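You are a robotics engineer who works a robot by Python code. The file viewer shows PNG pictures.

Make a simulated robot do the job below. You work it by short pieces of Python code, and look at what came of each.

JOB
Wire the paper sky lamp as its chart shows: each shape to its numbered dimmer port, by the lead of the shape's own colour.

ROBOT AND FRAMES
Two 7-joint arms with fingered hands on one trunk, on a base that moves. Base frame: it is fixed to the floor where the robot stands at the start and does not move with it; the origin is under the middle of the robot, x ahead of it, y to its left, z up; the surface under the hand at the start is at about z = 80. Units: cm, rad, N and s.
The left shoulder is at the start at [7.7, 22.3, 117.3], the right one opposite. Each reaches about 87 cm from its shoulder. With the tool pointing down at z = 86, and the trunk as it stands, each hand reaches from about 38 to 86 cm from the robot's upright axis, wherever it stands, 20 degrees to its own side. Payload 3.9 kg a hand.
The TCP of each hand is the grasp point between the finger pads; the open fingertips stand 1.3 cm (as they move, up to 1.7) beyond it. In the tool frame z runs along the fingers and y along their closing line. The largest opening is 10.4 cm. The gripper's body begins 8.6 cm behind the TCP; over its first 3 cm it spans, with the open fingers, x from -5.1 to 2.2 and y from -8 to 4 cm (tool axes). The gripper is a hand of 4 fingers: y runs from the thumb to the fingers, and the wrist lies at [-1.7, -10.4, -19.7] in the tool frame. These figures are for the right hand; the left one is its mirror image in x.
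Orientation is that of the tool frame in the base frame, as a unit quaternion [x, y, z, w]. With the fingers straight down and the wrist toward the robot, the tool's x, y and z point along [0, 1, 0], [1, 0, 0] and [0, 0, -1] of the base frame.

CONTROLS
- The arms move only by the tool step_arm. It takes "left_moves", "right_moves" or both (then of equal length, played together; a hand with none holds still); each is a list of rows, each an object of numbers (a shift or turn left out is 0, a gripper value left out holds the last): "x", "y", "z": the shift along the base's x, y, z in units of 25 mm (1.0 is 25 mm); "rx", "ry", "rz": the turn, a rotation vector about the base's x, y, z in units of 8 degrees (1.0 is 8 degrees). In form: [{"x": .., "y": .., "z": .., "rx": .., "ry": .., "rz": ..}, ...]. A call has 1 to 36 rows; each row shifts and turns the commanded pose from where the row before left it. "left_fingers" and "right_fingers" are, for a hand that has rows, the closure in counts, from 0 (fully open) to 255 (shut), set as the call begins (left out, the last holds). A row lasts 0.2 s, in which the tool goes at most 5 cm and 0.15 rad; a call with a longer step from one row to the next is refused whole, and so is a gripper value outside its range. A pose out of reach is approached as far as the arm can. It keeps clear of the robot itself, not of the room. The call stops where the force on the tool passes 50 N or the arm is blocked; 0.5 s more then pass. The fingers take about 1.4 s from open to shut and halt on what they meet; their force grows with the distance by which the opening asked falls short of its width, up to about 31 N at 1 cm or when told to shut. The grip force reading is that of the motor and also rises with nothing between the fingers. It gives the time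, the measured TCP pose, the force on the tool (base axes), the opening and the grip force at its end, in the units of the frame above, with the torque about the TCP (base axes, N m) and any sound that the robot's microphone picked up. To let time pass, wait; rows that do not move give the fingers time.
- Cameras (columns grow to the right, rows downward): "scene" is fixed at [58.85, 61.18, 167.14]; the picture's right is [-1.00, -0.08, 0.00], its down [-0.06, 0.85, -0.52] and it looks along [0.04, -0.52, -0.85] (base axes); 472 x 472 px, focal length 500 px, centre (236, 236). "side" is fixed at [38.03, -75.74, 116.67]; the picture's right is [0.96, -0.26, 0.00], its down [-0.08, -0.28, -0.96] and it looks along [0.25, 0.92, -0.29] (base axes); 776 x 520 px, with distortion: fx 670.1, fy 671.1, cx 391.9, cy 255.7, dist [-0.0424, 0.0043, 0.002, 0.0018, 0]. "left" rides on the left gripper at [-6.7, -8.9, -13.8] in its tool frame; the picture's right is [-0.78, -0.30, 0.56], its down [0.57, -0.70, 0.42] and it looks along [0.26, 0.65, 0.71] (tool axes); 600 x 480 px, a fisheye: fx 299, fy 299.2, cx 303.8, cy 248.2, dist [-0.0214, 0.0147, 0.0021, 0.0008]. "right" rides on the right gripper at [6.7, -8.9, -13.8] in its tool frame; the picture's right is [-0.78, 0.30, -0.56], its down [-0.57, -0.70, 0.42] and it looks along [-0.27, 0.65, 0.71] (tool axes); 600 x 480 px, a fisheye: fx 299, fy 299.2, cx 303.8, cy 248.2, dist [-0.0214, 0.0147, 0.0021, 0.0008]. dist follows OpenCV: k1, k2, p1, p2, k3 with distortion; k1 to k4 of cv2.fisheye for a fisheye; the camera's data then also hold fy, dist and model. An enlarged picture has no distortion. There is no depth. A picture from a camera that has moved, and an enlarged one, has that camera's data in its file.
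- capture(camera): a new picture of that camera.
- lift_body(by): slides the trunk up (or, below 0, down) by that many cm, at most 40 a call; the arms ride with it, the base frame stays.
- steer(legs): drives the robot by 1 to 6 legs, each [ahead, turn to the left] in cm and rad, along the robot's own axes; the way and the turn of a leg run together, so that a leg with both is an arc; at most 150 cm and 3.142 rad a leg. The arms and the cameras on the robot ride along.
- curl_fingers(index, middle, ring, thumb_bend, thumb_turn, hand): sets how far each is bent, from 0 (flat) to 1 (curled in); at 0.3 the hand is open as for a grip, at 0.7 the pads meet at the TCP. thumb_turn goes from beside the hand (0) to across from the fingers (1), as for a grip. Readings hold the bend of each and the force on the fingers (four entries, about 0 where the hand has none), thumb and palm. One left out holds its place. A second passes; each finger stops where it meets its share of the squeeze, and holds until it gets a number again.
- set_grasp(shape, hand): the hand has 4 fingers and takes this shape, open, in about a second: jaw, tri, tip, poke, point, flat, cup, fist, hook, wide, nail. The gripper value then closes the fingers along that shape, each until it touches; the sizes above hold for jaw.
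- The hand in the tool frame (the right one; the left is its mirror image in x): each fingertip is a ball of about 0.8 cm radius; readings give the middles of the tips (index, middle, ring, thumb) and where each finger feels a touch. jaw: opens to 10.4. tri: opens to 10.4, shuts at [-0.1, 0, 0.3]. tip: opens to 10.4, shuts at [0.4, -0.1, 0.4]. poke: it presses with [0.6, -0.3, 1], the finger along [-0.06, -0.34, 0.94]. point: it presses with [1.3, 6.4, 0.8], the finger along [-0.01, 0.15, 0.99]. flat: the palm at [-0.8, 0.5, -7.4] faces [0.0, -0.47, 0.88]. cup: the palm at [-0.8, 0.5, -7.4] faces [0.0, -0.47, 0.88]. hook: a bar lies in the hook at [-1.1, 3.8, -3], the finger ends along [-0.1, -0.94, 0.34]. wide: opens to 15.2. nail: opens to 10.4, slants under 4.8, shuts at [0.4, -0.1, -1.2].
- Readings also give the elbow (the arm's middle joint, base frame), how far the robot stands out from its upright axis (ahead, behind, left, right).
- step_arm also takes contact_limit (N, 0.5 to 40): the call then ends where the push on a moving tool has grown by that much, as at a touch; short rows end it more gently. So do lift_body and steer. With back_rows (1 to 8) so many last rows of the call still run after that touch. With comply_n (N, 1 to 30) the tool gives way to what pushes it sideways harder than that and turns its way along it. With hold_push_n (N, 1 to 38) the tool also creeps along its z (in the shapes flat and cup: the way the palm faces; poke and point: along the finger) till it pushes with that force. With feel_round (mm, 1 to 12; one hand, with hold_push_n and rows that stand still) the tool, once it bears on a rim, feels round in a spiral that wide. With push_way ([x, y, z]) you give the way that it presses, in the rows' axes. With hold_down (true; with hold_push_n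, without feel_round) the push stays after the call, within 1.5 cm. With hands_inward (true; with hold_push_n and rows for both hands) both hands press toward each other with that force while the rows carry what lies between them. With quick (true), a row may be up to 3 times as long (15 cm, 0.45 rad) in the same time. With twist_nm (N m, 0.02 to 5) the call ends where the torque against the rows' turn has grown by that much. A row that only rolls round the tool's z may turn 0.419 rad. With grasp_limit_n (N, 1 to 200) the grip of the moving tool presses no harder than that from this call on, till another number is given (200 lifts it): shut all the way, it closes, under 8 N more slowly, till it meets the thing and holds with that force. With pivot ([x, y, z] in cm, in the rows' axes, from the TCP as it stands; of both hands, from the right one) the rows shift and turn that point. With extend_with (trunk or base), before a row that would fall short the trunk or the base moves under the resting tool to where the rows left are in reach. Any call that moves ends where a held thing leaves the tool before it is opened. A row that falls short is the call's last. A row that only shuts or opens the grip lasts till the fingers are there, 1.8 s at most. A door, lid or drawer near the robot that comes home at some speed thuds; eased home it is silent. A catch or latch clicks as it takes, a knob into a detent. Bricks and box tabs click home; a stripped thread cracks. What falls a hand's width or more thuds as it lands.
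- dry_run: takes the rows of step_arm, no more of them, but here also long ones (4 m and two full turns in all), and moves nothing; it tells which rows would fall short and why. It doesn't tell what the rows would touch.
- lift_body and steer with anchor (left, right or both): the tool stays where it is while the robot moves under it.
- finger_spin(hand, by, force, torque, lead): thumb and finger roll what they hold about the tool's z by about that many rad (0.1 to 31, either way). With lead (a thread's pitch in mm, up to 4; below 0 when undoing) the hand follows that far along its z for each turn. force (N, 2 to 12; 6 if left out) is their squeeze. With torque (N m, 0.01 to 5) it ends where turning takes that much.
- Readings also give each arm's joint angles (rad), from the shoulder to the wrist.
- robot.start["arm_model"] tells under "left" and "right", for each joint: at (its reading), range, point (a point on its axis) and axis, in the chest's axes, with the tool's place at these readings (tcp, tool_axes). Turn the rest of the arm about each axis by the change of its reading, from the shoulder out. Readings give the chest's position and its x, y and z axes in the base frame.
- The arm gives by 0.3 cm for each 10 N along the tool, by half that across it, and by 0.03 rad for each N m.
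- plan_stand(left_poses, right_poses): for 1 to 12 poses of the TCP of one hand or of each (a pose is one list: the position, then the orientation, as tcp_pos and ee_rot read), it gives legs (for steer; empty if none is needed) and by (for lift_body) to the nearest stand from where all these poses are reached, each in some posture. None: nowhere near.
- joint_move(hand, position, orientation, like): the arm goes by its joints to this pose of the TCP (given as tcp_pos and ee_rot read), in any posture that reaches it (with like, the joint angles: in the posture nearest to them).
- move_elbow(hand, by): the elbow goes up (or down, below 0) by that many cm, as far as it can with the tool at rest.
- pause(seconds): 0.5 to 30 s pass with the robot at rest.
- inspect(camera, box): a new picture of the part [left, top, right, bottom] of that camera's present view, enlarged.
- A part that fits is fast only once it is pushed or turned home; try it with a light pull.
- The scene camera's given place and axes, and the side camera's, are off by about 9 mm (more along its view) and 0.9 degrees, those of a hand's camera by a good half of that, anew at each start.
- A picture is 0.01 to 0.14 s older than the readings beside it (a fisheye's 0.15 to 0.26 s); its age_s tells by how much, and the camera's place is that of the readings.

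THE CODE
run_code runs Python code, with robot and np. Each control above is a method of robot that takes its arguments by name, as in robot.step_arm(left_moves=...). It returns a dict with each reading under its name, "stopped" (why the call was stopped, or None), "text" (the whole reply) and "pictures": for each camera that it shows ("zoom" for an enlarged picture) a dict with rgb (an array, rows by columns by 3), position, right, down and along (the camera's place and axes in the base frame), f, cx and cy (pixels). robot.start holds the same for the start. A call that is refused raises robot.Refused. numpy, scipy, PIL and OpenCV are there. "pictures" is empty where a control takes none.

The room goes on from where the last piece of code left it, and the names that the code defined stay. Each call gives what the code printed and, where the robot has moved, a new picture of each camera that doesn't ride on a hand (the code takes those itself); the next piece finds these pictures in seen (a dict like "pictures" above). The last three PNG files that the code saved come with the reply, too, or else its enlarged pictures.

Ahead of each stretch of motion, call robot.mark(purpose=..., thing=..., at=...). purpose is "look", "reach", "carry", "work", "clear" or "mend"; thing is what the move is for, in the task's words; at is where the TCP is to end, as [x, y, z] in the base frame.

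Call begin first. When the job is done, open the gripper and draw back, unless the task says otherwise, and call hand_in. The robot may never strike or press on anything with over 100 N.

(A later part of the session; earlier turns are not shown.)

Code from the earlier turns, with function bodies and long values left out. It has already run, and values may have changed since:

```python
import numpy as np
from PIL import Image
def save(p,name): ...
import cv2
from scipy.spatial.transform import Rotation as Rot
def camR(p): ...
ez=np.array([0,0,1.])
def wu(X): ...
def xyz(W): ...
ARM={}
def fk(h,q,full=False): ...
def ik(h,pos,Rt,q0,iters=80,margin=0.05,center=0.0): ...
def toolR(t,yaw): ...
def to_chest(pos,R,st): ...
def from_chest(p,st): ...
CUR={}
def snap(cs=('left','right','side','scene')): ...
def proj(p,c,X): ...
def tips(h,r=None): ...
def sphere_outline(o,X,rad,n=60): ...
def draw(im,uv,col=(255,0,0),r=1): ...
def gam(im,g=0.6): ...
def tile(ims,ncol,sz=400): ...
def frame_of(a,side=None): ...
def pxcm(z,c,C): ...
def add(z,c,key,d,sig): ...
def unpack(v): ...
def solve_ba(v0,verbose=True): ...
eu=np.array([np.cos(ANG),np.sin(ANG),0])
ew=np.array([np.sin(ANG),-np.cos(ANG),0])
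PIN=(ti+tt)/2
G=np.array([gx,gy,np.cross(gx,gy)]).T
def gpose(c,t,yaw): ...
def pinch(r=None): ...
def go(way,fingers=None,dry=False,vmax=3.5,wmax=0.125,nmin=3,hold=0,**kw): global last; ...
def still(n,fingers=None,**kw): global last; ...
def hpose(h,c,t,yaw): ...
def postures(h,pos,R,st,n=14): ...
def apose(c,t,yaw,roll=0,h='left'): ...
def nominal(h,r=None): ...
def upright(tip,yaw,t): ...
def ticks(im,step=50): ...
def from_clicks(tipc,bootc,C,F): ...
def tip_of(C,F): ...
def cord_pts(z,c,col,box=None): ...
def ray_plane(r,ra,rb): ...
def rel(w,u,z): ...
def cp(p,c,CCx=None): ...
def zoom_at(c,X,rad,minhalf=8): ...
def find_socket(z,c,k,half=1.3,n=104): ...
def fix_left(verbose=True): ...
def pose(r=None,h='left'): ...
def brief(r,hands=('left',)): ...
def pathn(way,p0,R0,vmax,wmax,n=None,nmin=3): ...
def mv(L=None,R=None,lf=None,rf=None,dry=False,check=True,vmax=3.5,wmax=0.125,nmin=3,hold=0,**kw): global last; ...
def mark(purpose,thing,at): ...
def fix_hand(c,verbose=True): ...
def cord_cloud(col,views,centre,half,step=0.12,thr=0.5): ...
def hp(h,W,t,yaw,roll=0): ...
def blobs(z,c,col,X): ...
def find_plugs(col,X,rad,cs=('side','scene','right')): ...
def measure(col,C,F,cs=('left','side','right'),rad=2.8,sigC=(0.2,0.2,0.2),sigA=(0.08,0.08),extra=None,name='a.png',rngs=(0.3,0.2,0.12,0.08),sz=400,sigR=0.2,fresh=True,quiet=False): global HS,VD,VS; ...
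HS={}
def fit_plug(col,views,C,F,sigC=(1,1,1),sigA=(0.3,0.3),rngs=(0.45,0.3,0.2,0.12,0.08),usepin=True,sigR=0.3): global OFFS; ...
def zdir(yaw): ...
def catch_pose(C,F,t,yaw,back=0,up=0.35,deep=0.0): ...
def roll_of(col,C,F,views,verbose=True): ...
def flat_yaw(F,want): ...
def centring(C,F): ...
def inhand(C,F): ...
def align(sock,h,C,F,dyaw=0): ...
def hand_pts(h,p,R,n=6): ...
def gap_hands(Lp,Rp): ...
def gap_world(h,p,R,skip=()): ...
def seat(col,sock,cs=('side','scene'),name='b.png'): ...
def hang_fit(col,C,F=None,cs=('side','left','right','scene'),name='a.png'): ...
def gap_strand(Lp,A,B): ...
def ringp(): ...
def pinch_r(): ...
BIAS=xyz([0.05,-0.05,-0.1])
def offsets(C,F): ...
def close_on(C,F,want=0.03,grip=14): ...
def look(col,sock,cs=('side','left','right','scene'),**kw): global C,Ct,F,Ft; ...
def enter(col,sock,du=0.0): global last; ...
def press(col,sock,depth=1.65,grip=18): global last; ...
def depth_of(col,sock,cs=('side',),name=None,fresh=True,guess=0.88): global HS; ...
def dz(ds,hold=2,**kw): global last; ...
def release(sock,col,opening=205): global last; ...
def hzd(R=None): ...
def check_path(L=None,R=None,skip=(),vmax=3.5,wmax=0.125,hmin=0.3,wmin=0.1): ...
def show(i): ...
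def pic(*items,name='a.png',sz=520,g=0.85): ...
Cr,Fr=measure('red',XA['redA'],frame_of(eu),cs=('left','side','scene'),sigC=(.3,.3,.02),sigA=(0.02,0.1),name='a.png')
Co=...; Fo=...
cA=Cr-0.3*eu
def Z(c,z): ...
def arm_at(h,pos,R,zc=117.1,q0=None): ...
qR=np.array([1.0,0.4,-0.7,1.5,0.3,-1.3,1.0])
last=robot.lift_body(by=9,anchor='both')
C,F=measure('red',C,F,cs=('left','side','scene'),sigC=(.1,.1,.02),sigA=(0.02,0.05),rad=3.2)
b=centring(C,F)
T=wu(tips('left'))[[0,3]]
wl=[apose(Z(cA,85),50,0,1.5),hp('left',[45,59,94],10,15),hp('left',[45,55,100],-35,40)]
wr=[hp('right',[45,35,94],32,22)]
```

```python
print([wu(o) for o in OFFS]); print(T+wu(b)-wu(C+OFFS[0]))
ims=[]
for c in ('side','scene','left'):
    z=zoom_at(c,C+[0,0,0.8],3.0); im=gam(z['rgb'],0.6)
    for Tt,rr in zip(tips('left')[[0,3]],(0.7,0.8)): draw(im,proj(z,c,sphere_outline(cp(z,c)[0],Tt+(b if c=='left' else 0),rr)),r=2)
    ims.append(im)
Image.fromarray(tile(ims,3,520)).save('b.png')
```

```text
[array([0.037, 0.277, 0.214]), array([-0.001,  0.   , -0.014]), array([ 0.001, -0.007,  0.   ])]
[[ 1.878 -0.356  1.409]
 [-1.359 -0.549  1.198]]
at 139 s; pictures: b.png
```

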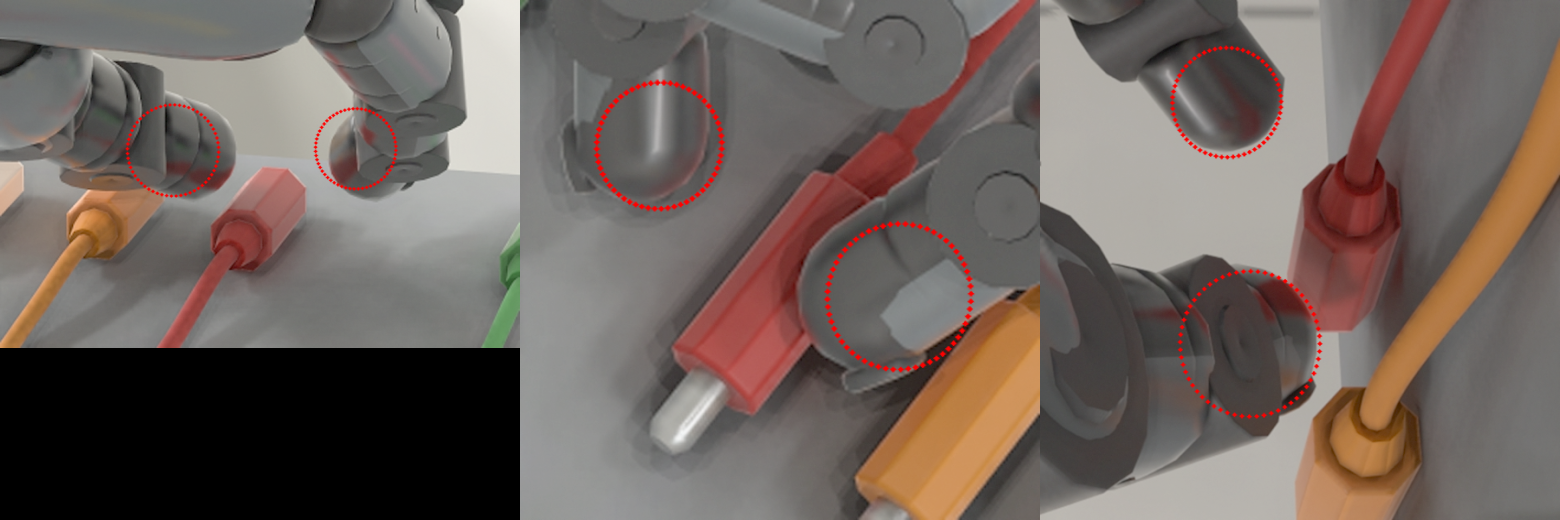

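```python
p,R=pose()
mv(L=[(p-0.08*ew-[0,0,0.45],R,1.5),(p-0.08*ew-[0,0,1.2],R,3)],contact_limit=2.5,check=False); print(wu(tips('left'))[[0,3]])
still(2,hold_push_n=4,push_way=[0,0,-1]); print(wu(tips('left'))[[0,3]])
still(4,fingers=255,grasp_limit_n=4,hold_push_n=4,push_way=[0,0,-1]); print(wu(tips('left'))[[0,3]])
C,F=measure('red',C+0.1*ew,frame_of(eu),cs=('left','side','scene'),sigA=(0.05,0.2),rad=2.8); Ct,Ft=inhand(C,F); centring(C+OFFS[0],F)
```

```text
t 140.6 stopped stopped in row 7 (left hand): the force on the tool changed by as much as was asked; the commanded pose now lies on the row's line, as far along as the tool got
   L [44.81 60.97 81.51] F [-0.6  0.2  3.3] w 1.33 grip 0.2 ff [0.1, 0.0, 0.0, 0.1, 3.1, 0.1] touch [None, None, None, [-0.27, -1.98, 1.29]] q [ 0.53  0.94 -1.38  1.52 -0.61 -1.1   1.29] elb [  6.  52. 111.]
   off left [-0.002 -0.117  0.3  ]
[[46.477 61.151 81.063]
 [43.227 61.135 80.924]]
t 141.2 stopped None
   L [44.82 61.03 81.53] F [0.2 0.6 3.6] w 1.48 grip 0.1 ff [0.0, 0.0, 0.1, 0.1, 3.6, 0.0] touch [None, None, None, [-0.33, -1.99, 1.34]] q [ 0.53  0.94 -1.38  1.51 -0.61 -1.1   1.29] elb [  6.  52. 111.]
   touch [None, None, None, [-0.33, -1.99, 1.34]]
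[[46.486 61.213 81.083]
 [43.203 61.042 80.843]]
t 143.5 stopped None
   L [44.93 61.04 81.42] F [-0.5  0.2  3.8] w 0.77 grip 4.0 ff [5.4, 0.0, 0.0, 0.0, 4.5, 0.0] touch [[-0.83, 0.64, 0.67], None, None, [-0.21, -0.63, 0.52]] q [ 0.53  0.93 -1.38  1.51 -0.61 -1.1   1.3 ] elb [  5.  53. 110.]
   touch [[-0.83, 0.64, 0.67], None, None, [-0.21, -0.63, 0.52]]
[[46.007 60.991 80.843]
 [43.725 61.197 81.025]]
plug [45.045 61.423 80.505] axis [ 0.022  1.    -0.009] [('left', 41, 0.006, 0.33), ('side', 55, 0.01, 0.01), ('scene', 98, 0.008, 0.0)]
   plug from pinch: outward 0.23, toward index -0.03, down 0.24; skew 1.3 tilt 53.8 | bias [-0.08  0.22  0.1 ]
at 144 s; pictures: scene, side, a.png
```

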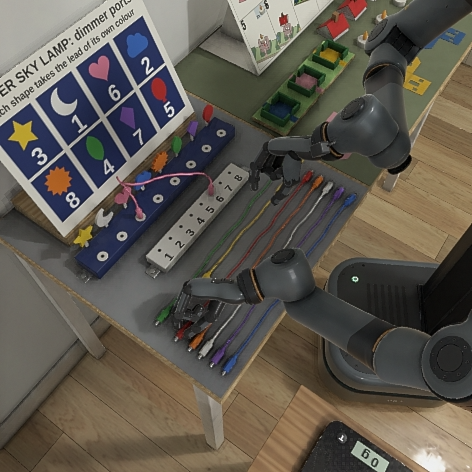

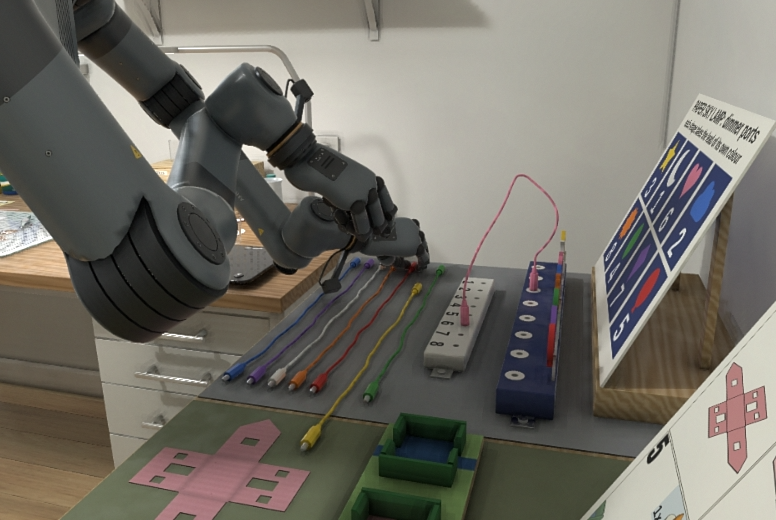

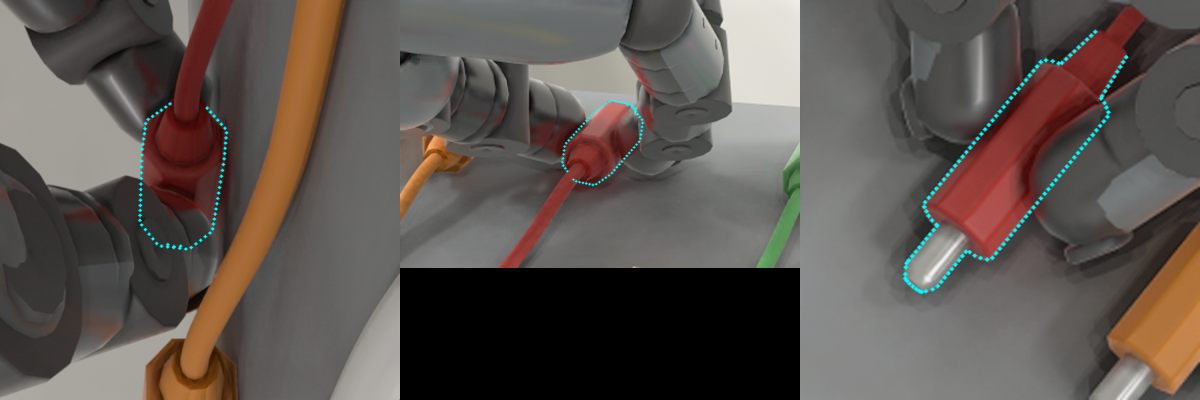

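```python
p,R=pose()
wl=[(p+[0,0,3.5],R,2.5),hp('left',[45,59.5,88.5],12,12),hp('left',[45,56,92],-35,40)]
wr=[hp('right',[45,35,94],34,20)]
print(check_path(L=wl,R=wr))
mark('carry','red lead',wl[-1][0])
mv(L=wl,R=wr,hold=2)
snap()
pic(('side',xyz([45,42,90]),14),('scene',xyz([45,40,88]),24),name='a.png',sz=620); save(CUR['right'],'b.png')
```

```text
gaps: hands (7.7, 'cam', 'thumb3', 12) {'left': (0.15, 'table', 'thumb3', 0), 'right': (12.97, 'table', 'thumb3', 0)} of 38
True
t 145.7 stopped stopped in row 9 (left hand): the held thing left the tool; the commanded pose is now the measured one
   L [44.92 60.39 87.22] F [-0.4 -0.3  0.7] w 0.0 grip 2.5 ff [0.1, 0.0, 0.0, 0.1, 0.0, 0.0] touch None q [ 0.54  1.14 -1.19  1.84 -0.07 -0.99  1.2 ] elb [  3.  55. 116.]
   R [45.12 34.41 94.09] F [ 0.3  1.  -0.9] w 2.96 grip 0.0 ff [0.1, 0.1, 0.0, 0.0, 0.1, 0.1] touch None q [ 0.48  0.37 -1.2   2.03 -0.13 -1.65  2.21] elb [ 42.  -9. 102.]
   off left [ 0.337  3.964 -4.973]
at 146 s; pictures: scene, side, a.png, b.png
```

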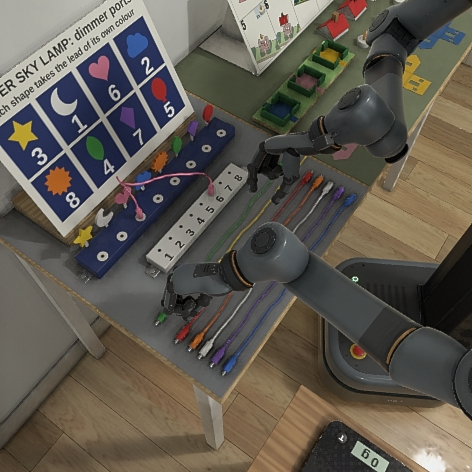

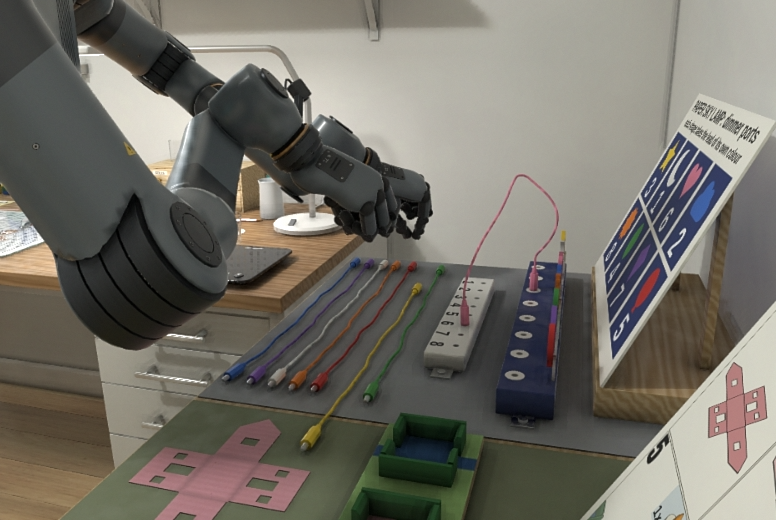

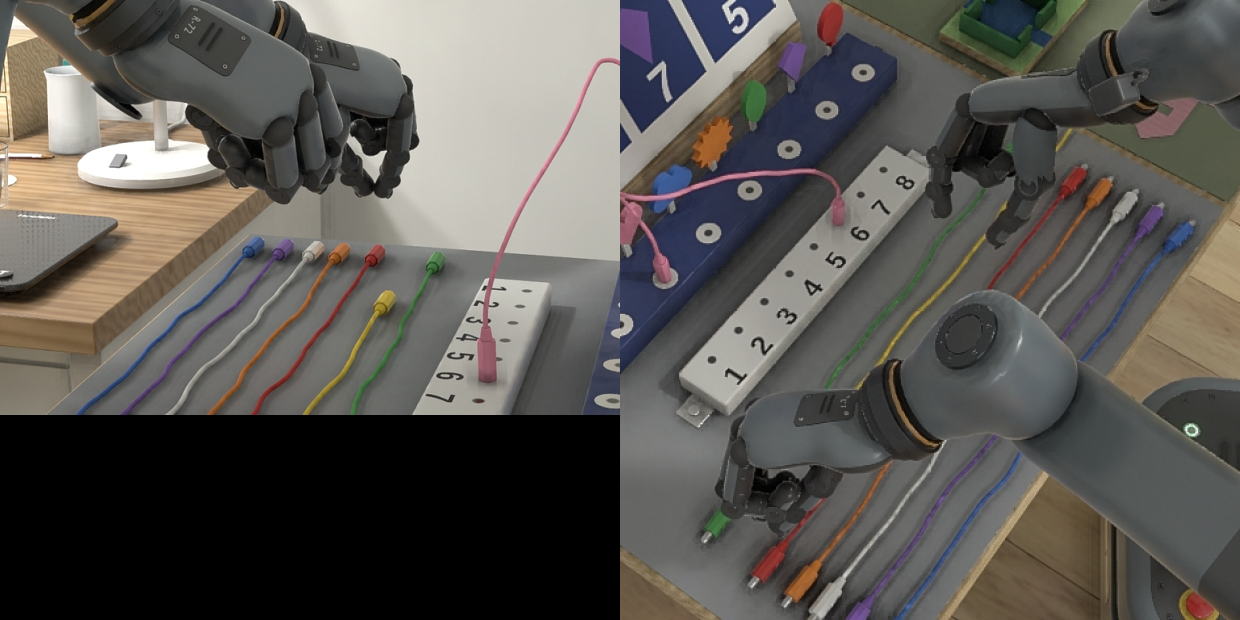

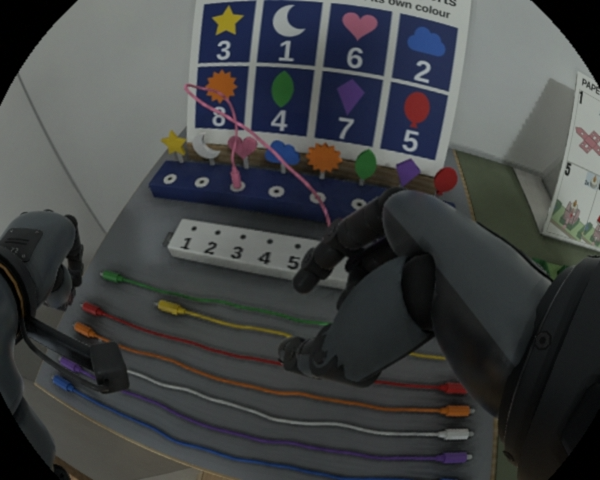

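```python
snap()
Cr,Fr=measure('red',xyz([45.0,61.4,80.5]),frame_of(eu),cs=('side','scene'),sigC=(.3,.3,.02),sigA=(0.02,0.1),name='c.png')
Co,Fo=measure('orange',Co,Fo,cs=('side','scene'),sigC=(.3,.3,.02),sigA=(0.02,0.1),name=None)
ims=[]
for c,X,rad in (('scene',xyz([47,65,80]),7),('scene',xyz([36,65,80]),7),('side',xyz([47,65,80]),7)):
    z=zoom_at(c,X,rad); im=gam(z['rgb'],0.8)
    draw(im,proj(z,c,np.array([xyz([w_,66.7,79.95]) for w_ in np.arange(32,60,1.0)])),(255,0,0),2); ims.append(im)
Image.fromarray(tile(ims,3,520)).save('a.png')
save(CUR['left'],'b.png')
```

```text
plug [44.79  61.685 80.492] axis [ 0.011  1.    -0.006] [('side', 67, 0.007, 0.02), ('scene', 128, 0.004, 0.0)]
plug [41.831 61.458 80.496] axis [ 0.024  1.    -0.006] [('side', 68, 0.008, 0.02), ('scene', 127, 0.011, 0.0)]
at 146 s; pictures: c.png, a.png, b.png
```

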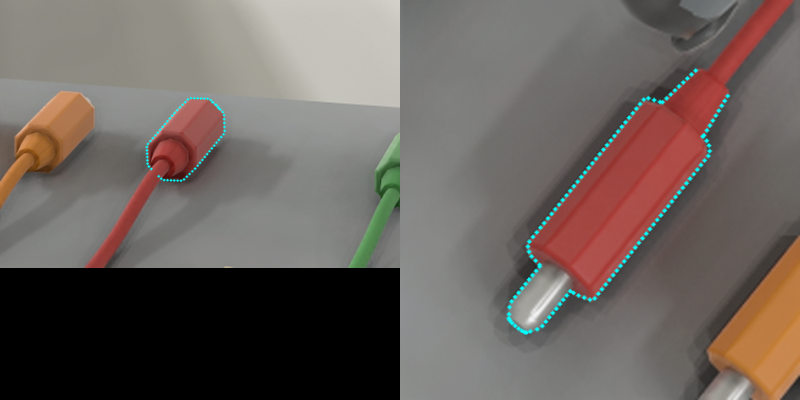

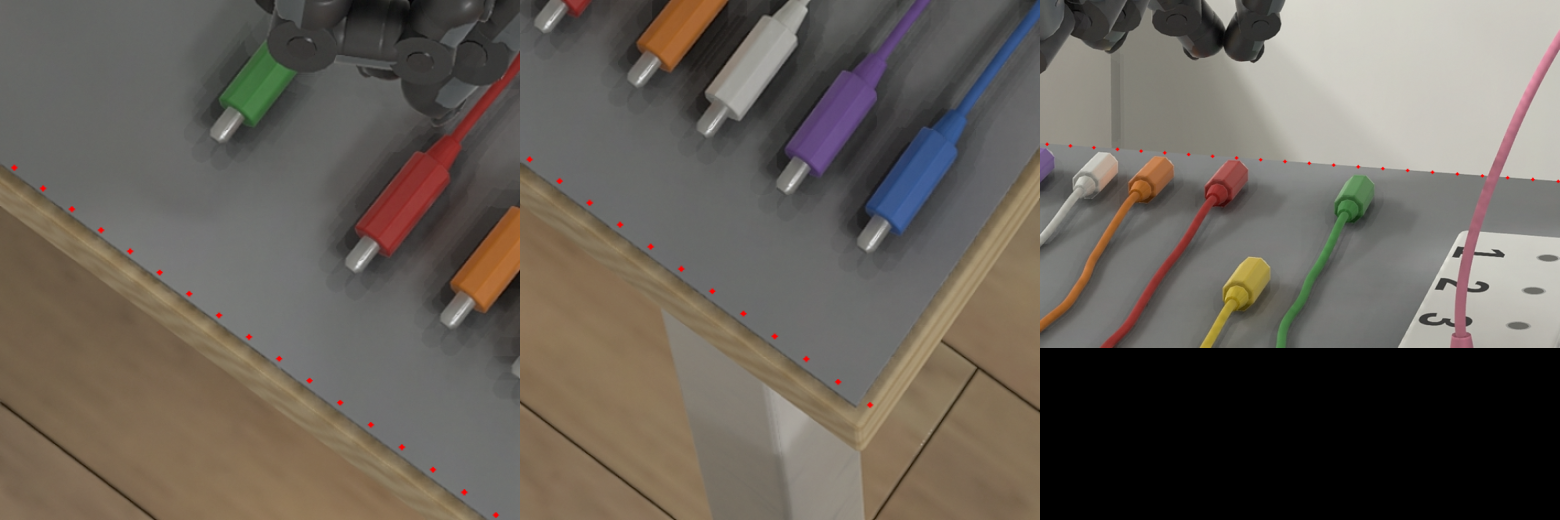

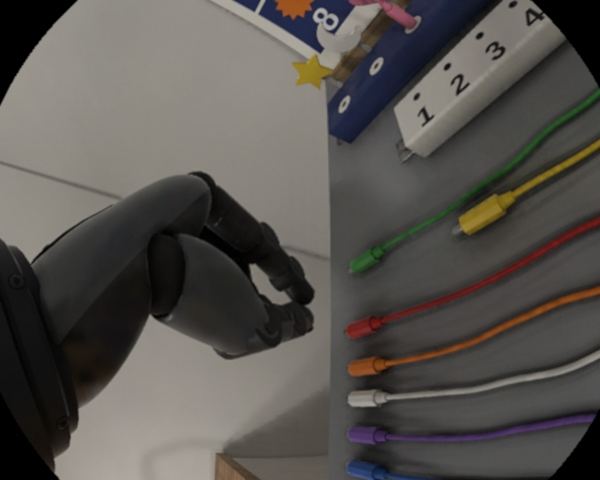

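```python
print(last['left_fingertips'])
TC=np.array(last['left_fingertips'])[[0,3]]
def edge_u(w): return 66.95-(w-33)*0.008
def pusher(W,t=34):
    """pose with the middle of the shut tips at W (true place)"""
    R=toolR(t,0)@G.T
    return xyz(W)-xyz([0.2,0.1,-0.08])-R@TC.mean(0),R
W=wu(Cr)
tg=pusher([W[0]-0.03,W[1]-3.1,81.17])
print(wu(TC@tg[1].T+tg[0]),gap_world('left',*tg))
mark('mend','red lead, left plug',tg[0])
mv(L=[pusher([W[0],W[1]-3.8,83.0],33),tg],vmax=2.0,hold=2)
snap()
ims=[]
for c in ('side','scene','left'):
    z=zoom_at(c,Cr-2*eu+[0,0,0.4],3.2); im=gam(z['rgb'],0.6)
    for Tt,rr in zip(tips('left')[[0,3]],(0.7,0.8)): draw(im,proj(z,c,sphere_outline(cp(z,c)[0],Tt+xyz([0.2,0.1,-0.08]),rr)),r=1)
    ims.append(im)
Image.fromarray(tile(ims,3,520)).save('a.png'); print(wu(tips('left'))[[0,3]])
```

```text
[[-0.74, 0.48, 0.4], [1.16, -0.43, -4.62], [3.04, -0.62, -5.37], [0.0, -0.83, 0.32]]
[[45.292 58.343 81.143]
 [43.828 58.627 81.357]] [(0.37, 'table', 'thumb3'), (7.12, 'dimmer', 'index1'), (15.85, 'lamp', 'index1')]
t 147.5 stopped None
   L [44.41 58.62 81.76] F [ 0.1 -0.3  0.4] w 0.0 grip 3.8 ff [0.0, 0.0, 0.1, 0.0, 0.0, 0.0] touch None q [ 0.5   1.05 -1.28  1.7  -0.31 -0.91  1.24] elb [  3.  54. 113.]
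[[45.034 58.33  81.185]
 [43.733 58.745 81.435]]
at 148 s; pictures: scene, side, a.png
```

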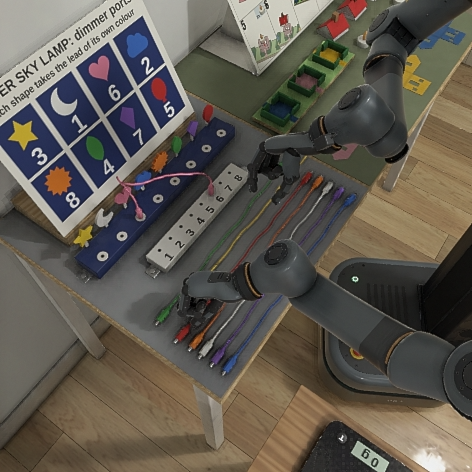

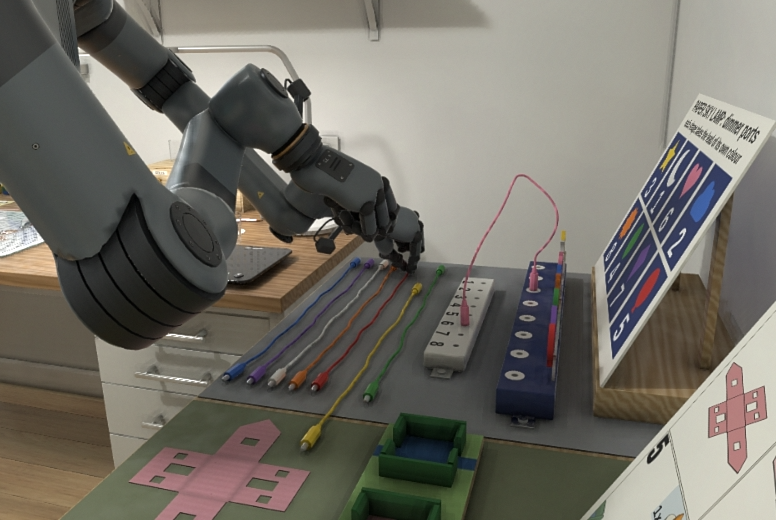

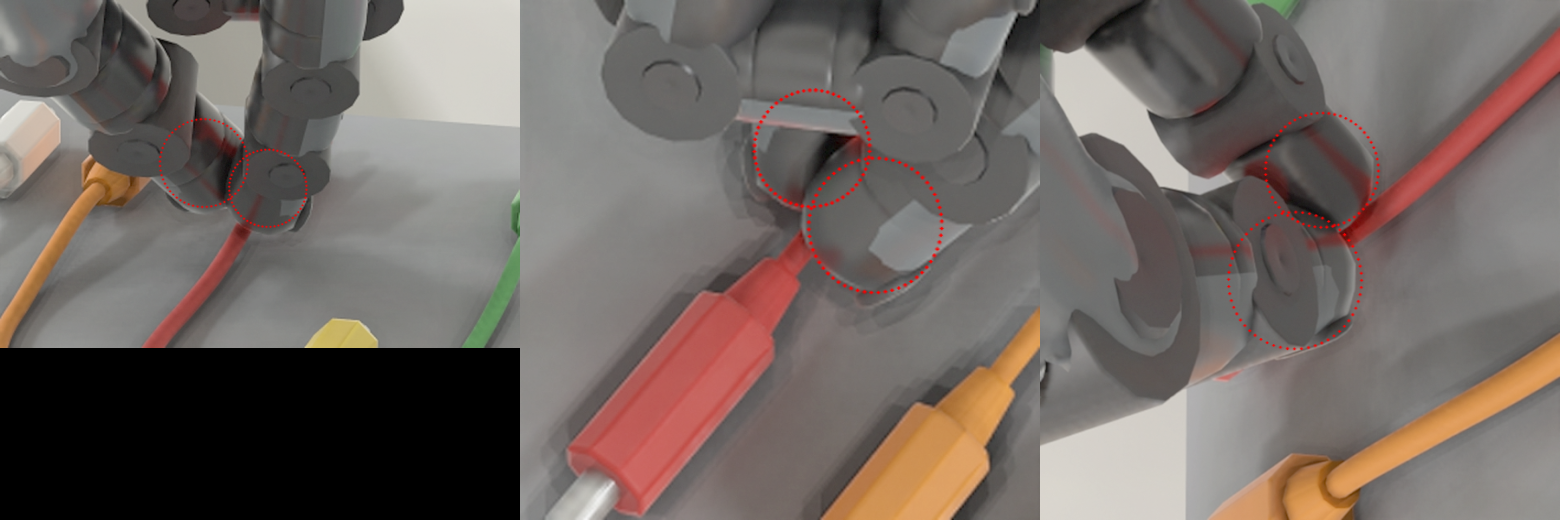

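```python
def pusher(W,t=34,yaw=12):
    R=toolR(t,yaw)@G.T
    return xyz(W)-xyz([0.2,0.1,-0.08])-R@TC.mean(0),R
p,R=pose(); now=wu(p+R@TC.mean(0))+[0.2,0.1,-0.08]; print(now)
zz=now[2]-0.2
wl=[pusher([44.78,59.4,zz])+(2.5,),pusher([44.8,65.85,zz])+(7,)]
mark('work','red plug to the table edge',wl[-1][0])
mv(L=wl,hold=2)
C,F=measure('red',xyz([44.85,67.9,80.45]),frame_of(eu),cs=('side','scene','left'),sigC=(.5,.3,.15),sigA=(0.2,0.2),rad=3.5,rngs=(0.5,0.4,0.3,0.2,0.12,0.08),sz=500)
print(wu(tips('left'))[[0,3]])
```

```text
[44.564 58.58  81.155]
t 150.8 stopped None
   L [44.81 65.82 81.49] F [ 0.2  0.1 -0.1] w 0.0 grip 2.2 ff [0.1, 0.1, 0.0, 0.0, 0.0, 0.0] touch None q [ 0.55  0.99 -1.23  1.52 -0.18 -0.96  1.23] elb [  6.  53. 112.]
plug [44.705 68.224 80.253] axis [ 0.03   0.987 -0.16 ] [('side', 5, 0.003, 0.01), ('scene', 51, 0.001, 0.01), ('left', 4, 0.008, 0.2)]
[[45.303 65.667 80.913]
 [44.112 65.802 81.175]]
at 151 s; pictures: scene, side, a.png
```

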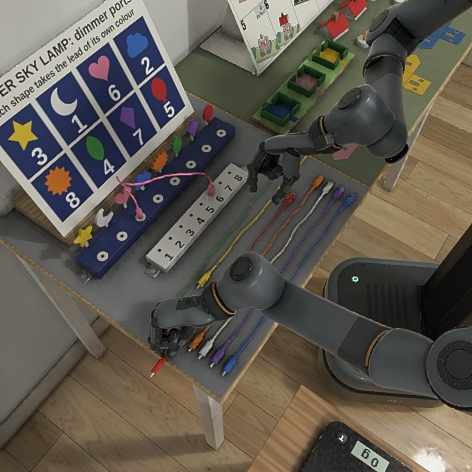

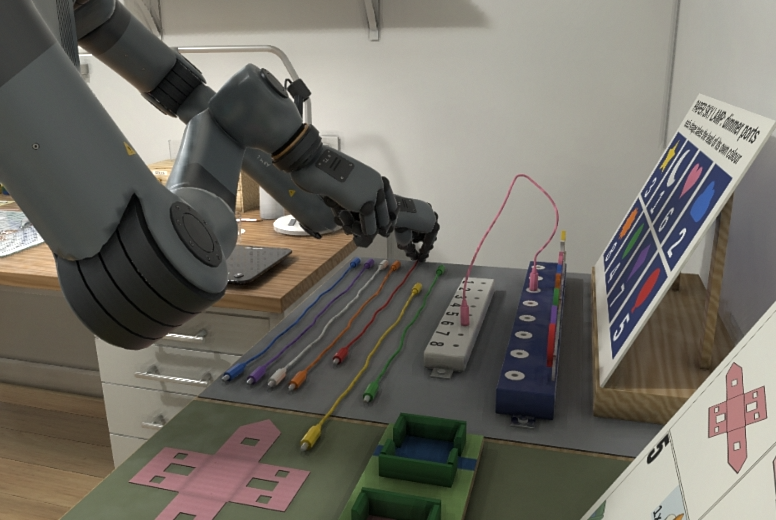

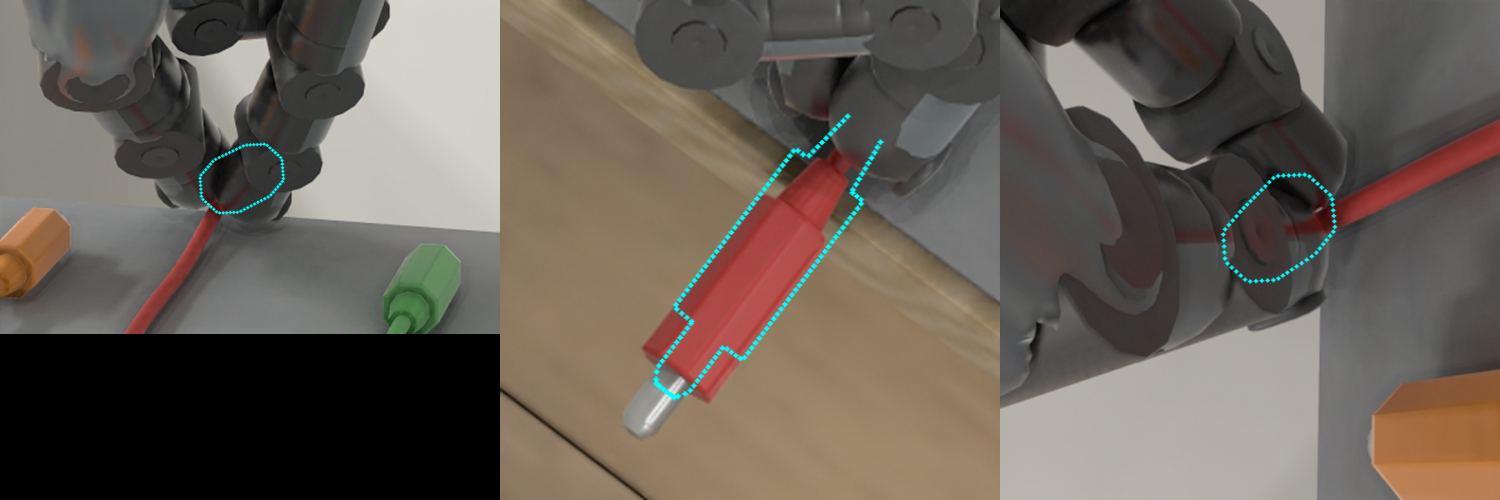

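```python
C,F=measure('red',xyz([44.72,69.0,80.15]),frame_of(eu*np.cos(.1)-ez*np.sin(.1)),cs=('scene','right'),sigC=(.3,.3,.1),sigA=(0.1,0.1),rad=3.5,rngs=(0.3,0.2,0.12,0.08),sz=500)
for dz_ in (0.2,0,-0.2,-0.4):
    o,_=cp(CUR['scene'],'scene'); d=(C-o); print(dz_,wu(C+d*dz_/d[2]))
pic(('right',C,5),('side',C,4),name='b.png',g=0.6)
```

```text
plug [44.69  68.936 80.094] axis [ 0.003  0.992 -0.123] [('scene', 106, 0.003, 0.02), ('right', 8, 0.017, 0.04)]
0.2 [44.632 68.967 80.294]
0 [44.69  68.936 80.094]
-0.2 [44.748 68.904 79.894]
-0.4 [44.806 68.873 79.694]
at 152 s; pictures: a.png, b.png
```

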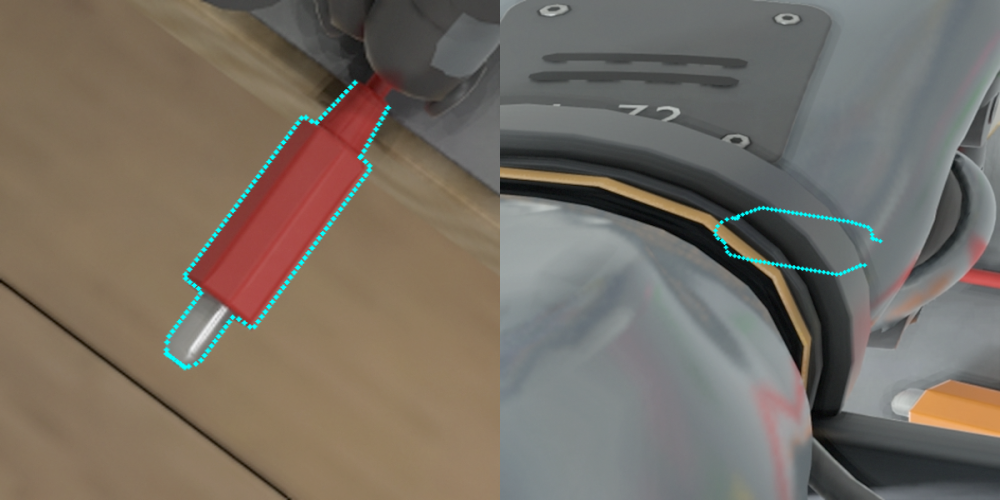

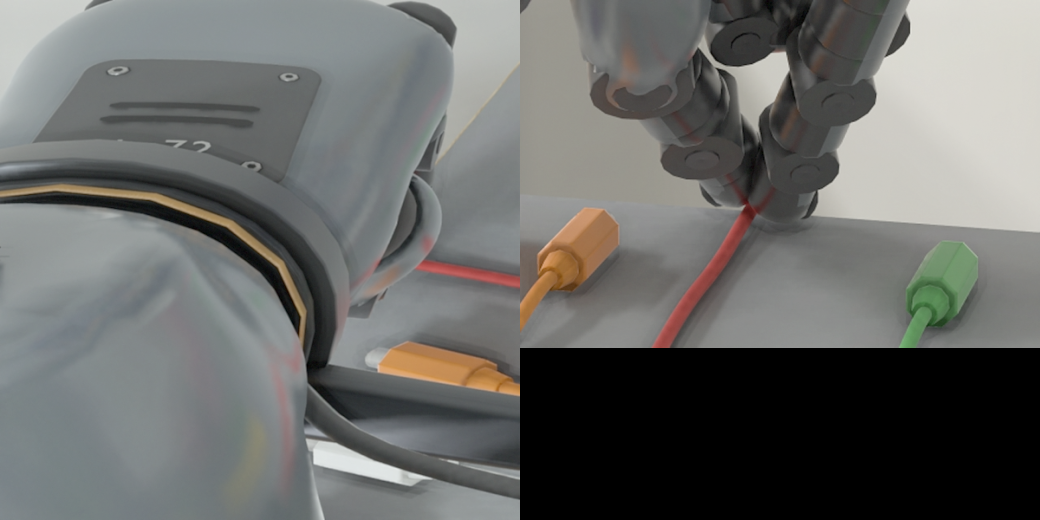

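```python
def edge_pose(C,F,rel=53,up=0.35,above=0.0,bias=None):
    a=wu(F[:,0]); yaw=np.degrees(np.arctan2(-a[0],a[1])); droop=np.degrees(np.arcsin(-a[2]))
    R=toolR(rel-droop,yaw)@G.T; n=np.cross(F[:,0],R@G[:,1]); n=n*np.sign(n[2])
    return C-F[:,0]*up+n*above-(BIAS if bias is None else bias)-R@PIN,R
Fe=frame_of(eu*np.cos(.25)-ez*np.sin(.25)); Ce=C-[0,0,0.25]
p,R=pose(); tg=edge_pose(Ce,Fe,above=0.9)
print(gap_world('left',*tg),gap_world('left',*edge_pose(Ce,Fe)))
mark('reach','red lead, left plug',edge_pose(Ce,Fe)[0])
mv(L=[(p+[0,0,0.35],R,2),tg+(3,)],lf=200,hold=2)
C,F=measure('red',Ce,Fe,cs=('scene','left','side'),sigC=(.3,.2,.4),sigA=(0.25,0.1),rad=3.2,rngs=(0.5,0.4,0.3,0.2,0.12,0.08),sz=500); print(HS); centring(C,F)
```

```text
[(1.31, 'table', 'thumb3'), (12.99, 'dimmer', 'palmI'), (16.5, 'lamp', 'index1')] [(0.55, 'table', 'thumb3'), (12.55, 'dimmer', 'palmI'), (16.4, 'lamp', 'index1')]
t 155.0 stopped None
   L [44.45 68.86 81.6 ] F [0.3 0.  0.3] w 2.09 grip 0.1 ff [0.1, 0.1, 0.1, 0.1, 0.1, 0.0] touch None q [ 0.52  1.06 -1.22  1.44 -0.4  -0.68  1.28] elb [  3.  54. 113.]
plug [44.359 68.738 79.865] axis [ 0.017  0.958 -0.286] [('scene', 66, 0.013, 0.01), ('left', 57, 0.005, 0.43), ('side', 61, 0.012, 0.02)]
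{'left': 0.2}
   plug from pinch: outward 1.24, toward index -0.25, down 0.14; skew 0.6 tilt 55.4 | bias [0.11 0.16 0.02]
at 155 s; pictures: scene, side, a.png
```

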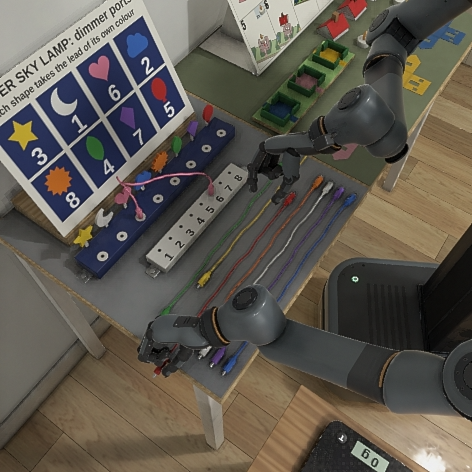

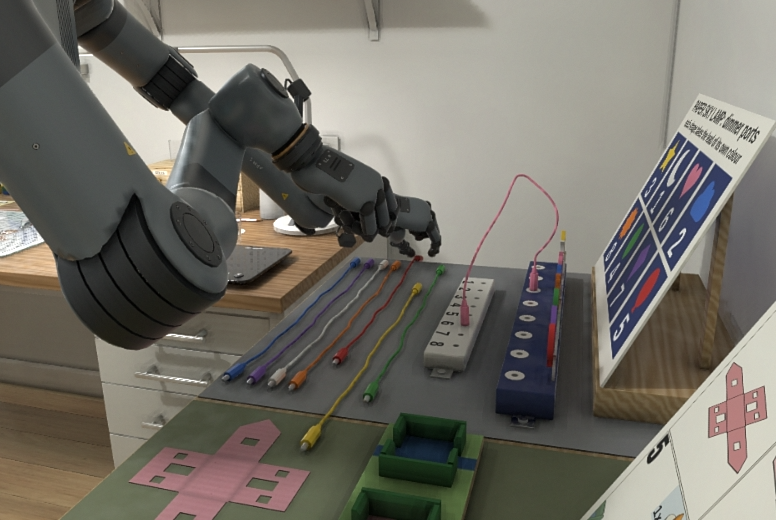

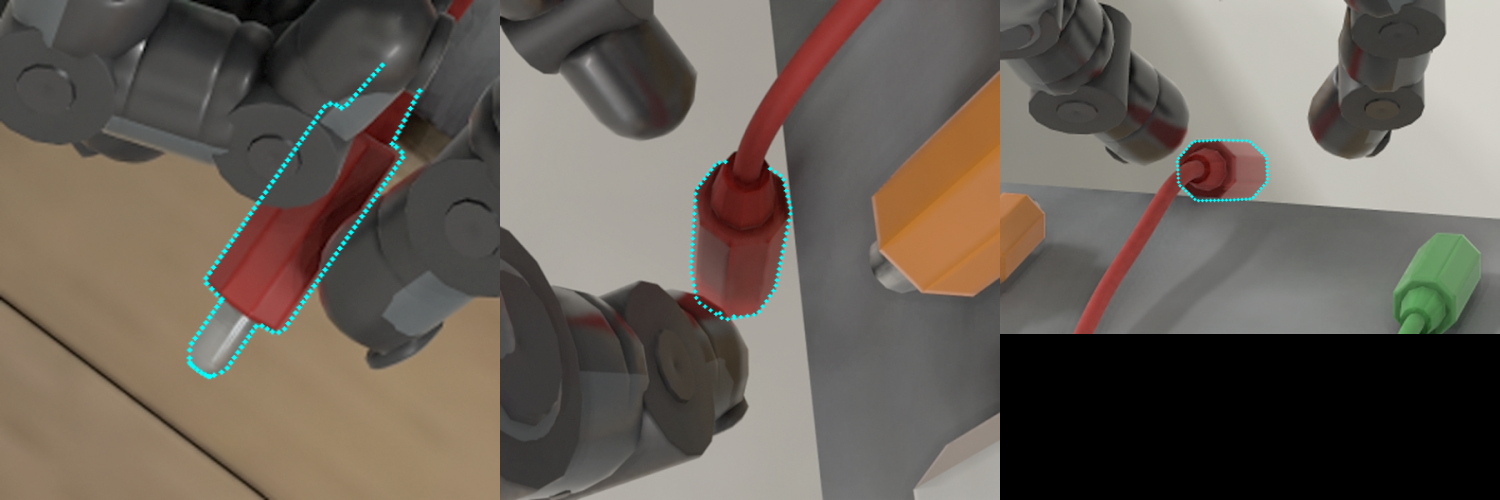

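```python
iL=[c for z,c in VS].index('left'); print(wu(OFFS[iL])); centring(C+OFFS[iL],F)
F=roll_of('red',C,F,VS); print(wu(F[:,1]))
def fit_balls(c,X,guess=None):
    """bias of the hand across camera c's view, from the outline of the two fingertips against a light background"""
    z=zoom_at(c,X,3.0); g=cv2.GaussianBlur(z['rgb'].astype(np.float32).mean(2),(0,0),1.0); o,Rc=cp(z,c); sc=pxcm(z,c,X); return z,g
z=zoom_at('side',C+[0,0,0.5],2.2); im=gam(z['rgb'],0.6)
for bb,colr in ((np.zeros(3),(255,0,0)),(centring(C,F)-OFFS[iL],(0,255,0))):
    for Tt,rr in zip(tips('left')[[0,3]],(0.7,0.8)): draw(im,proj(z,'side',sphere_outline(cp(z,'side')[0],Tt+bb,rr)),colr,1)
Image.fromarray(im).save('b.png'); print(wu(tips('left'))[[0,3]],last['left_fingertips'])
```

```text
[0.126 0.408 0.067]
   plug from pinch: outward 1.06, toward index -0.13, down 0.51; skew 0.6 tilt 55.4 | bias [0.11 0.16 0.02]
roll [('scene', 2.0, 0.94, 0.176), ('left', 0.5, 0.93, 0.108), ('side', 22.5, 0.0, 0.0)] -> turn 1.7
[-0.995 -0.011 -0.095]
   plug from pinch: outward 1.24, toward index -0.25, down 0.14; skew 0.6 tilt 55.4 | bias [0.11 0.16 0.02]
[[46.35  68.797 81.186]
 [42.475 68.726 80.928]] [[-0.81, 1.73, 0.38], [1.09, -0.4, -4.61], [2.98, -0.74, -5.47], [0.04, -2.06, 0.34]]
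at 155 s; pictures: b.png
```

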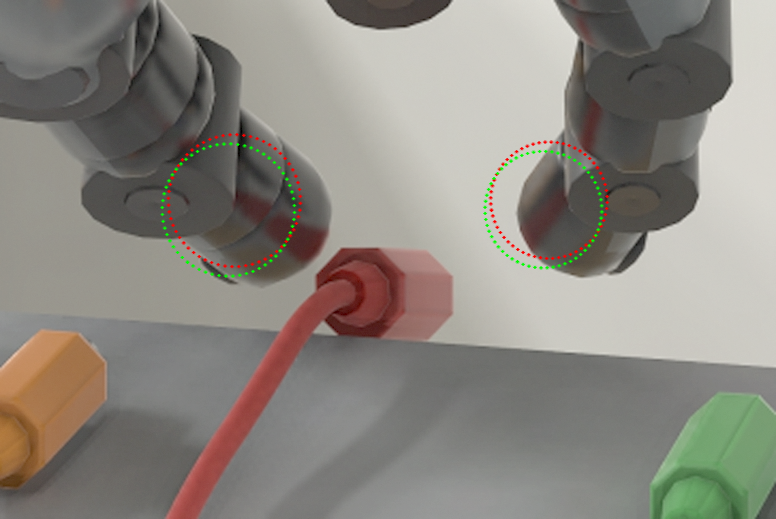

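```python
def grip_R(F,rel=54):
    """hand orientation with the closing line on the plug's flats (index toward +w) and the pin 90-rel from the fingers"""
    a=F[:,0]; y=F[:,1]*np.sign(F[:,1]@ew); n=np.cross(y,a); Q=np.array([y,a,n]).T@np.array([ew,eu,ez])
    return Q@toolR(rel,0)@G.T
p,R=pose(); do,dy,da,ow,y,a=offsets(C+OFFS[iL],F)
R2=grip_R(F); print(np.degrees(Rot.from_matrix(R2@R.T).magnitude()),wu(ow))
m=p+R@PIN+ow*(do-0.05)-0.4*y-0.25*a
tg=(m-R2@PIN,R2); print(gap_world('left',*tg))
mv(L=[tg],nmin=3,hold=2)
C,F=measure('red',C,F,cs=('scene','left','side'),sigC=(.1,.1,.1),sigA=(0.05,0.05),sigR=0.02,rad=2.8,sz=500); iL=[c for z,c in VS].index('left'); centring(C+OFFS[iL],F)
```

```text
5.313162913837714 [ 0.006 -0.286 -0.958]
[(0.28, 'table', 'thumb3'), (13.29, 'dimmer', 'palmI'), (17.17, 'lamp', 'index1')]
t 156.5 stopped None
   L [44.   68.59 80.62] F [0.1 1.2 1.9] w 2.39 grip 0.0 ff [0.0, 0.0, 0.0, 0.0, 2.9, 0.0] touch [None, None, None, [-0.67, -2.59, -0.52]] q [ 0.44  1.04 -1.16  1.4  -0.55 -0.65  1.44] elb [  2.  53. 112.]
   off left [ 0.001  0.242 -0.078]
plug [44.358 68.739 79.874] axis [ 0.007  0.958 -0.287] [('scene', 41, 0.009, 0.01), ('left', 62, 0.005, 0.45), ('side', 50, 0.008, 0.01)]
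   plug from pinch: outward 0.07, toward index 0.27, down 0.76; skew -0.2 tilt 54.0 | bias [ 0.03 -0.04  0.03]
at 156 s; pictures: scene, side, a.png
```

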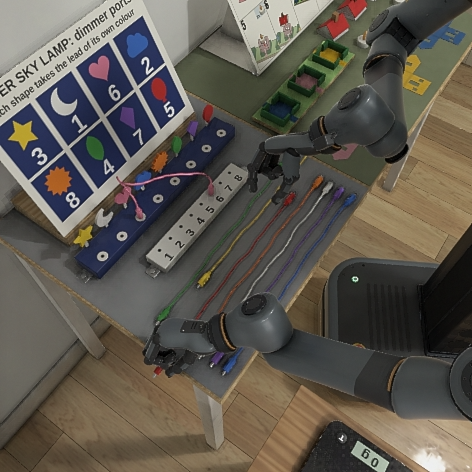

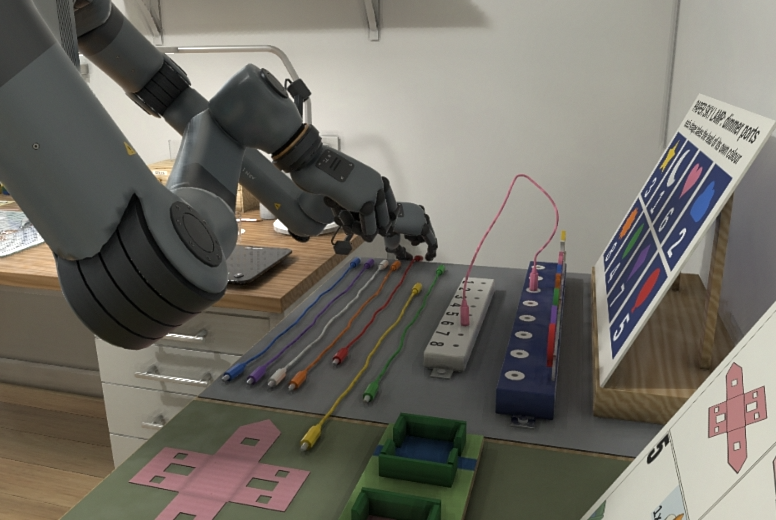

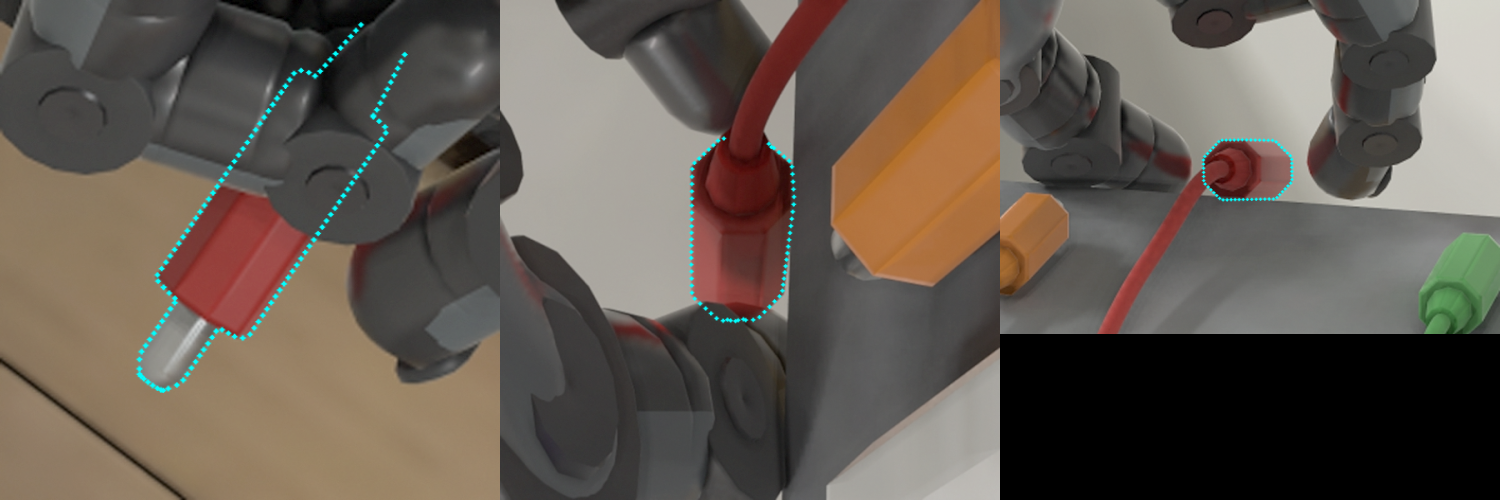

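```python
p,R=pose()
mv(L=[(p+0.12*eu,R)],lf=255,grasp_limit_n=14,nmin=2,hold=2,check=False)
C,F=measure('red',C,F,cs=('scene','left','side'),sigC=(.15,.15,.15),sigA=(0.08,0.08),sigR=0.05,rad=2.8,sz=500); iL=[c for z,c in VS].index('left'); centring(C+OFFS[iL],F); print(last['left_fingertips'])
```

```text
t 158.5 stopped None
   L [44.12 68.6  80.52] F [ 0.2  0.5 -0.3] w 0.39 grip 6.2 ff [6.2, 0.0, 0.0, 0.1, 6.1, 0.0] touch [[-0.52, 0.3, 0.35], None, None, [-0.03, -0.78, 0.33]] q [ 0.44  1.04 -1.16  1.4  -0.56 -0.65  1.44] elb [  2.  54. 112.]
plug [44.284 68.87  79.859] axis [ 0.034  0.951 -0.307] [('scene', 49, 0.012, 0.01), ('left', 35, 0.005, 0.18), ('side', 40, 0.01, 0.01)]
   plug from pinch: outward -0.09, toward index -0.04, down 0.44; skew 1.1 tilt 55.2 | bias [0.08 0.04 0.02]
[[-0.73, 0.77, 0.38], [1.15, -0.24, -5.51], [3.03, -0.56, -6.33], [0.1, -1.31, 0.32]]
at 159 s; pictures: scene, side, a.png
```

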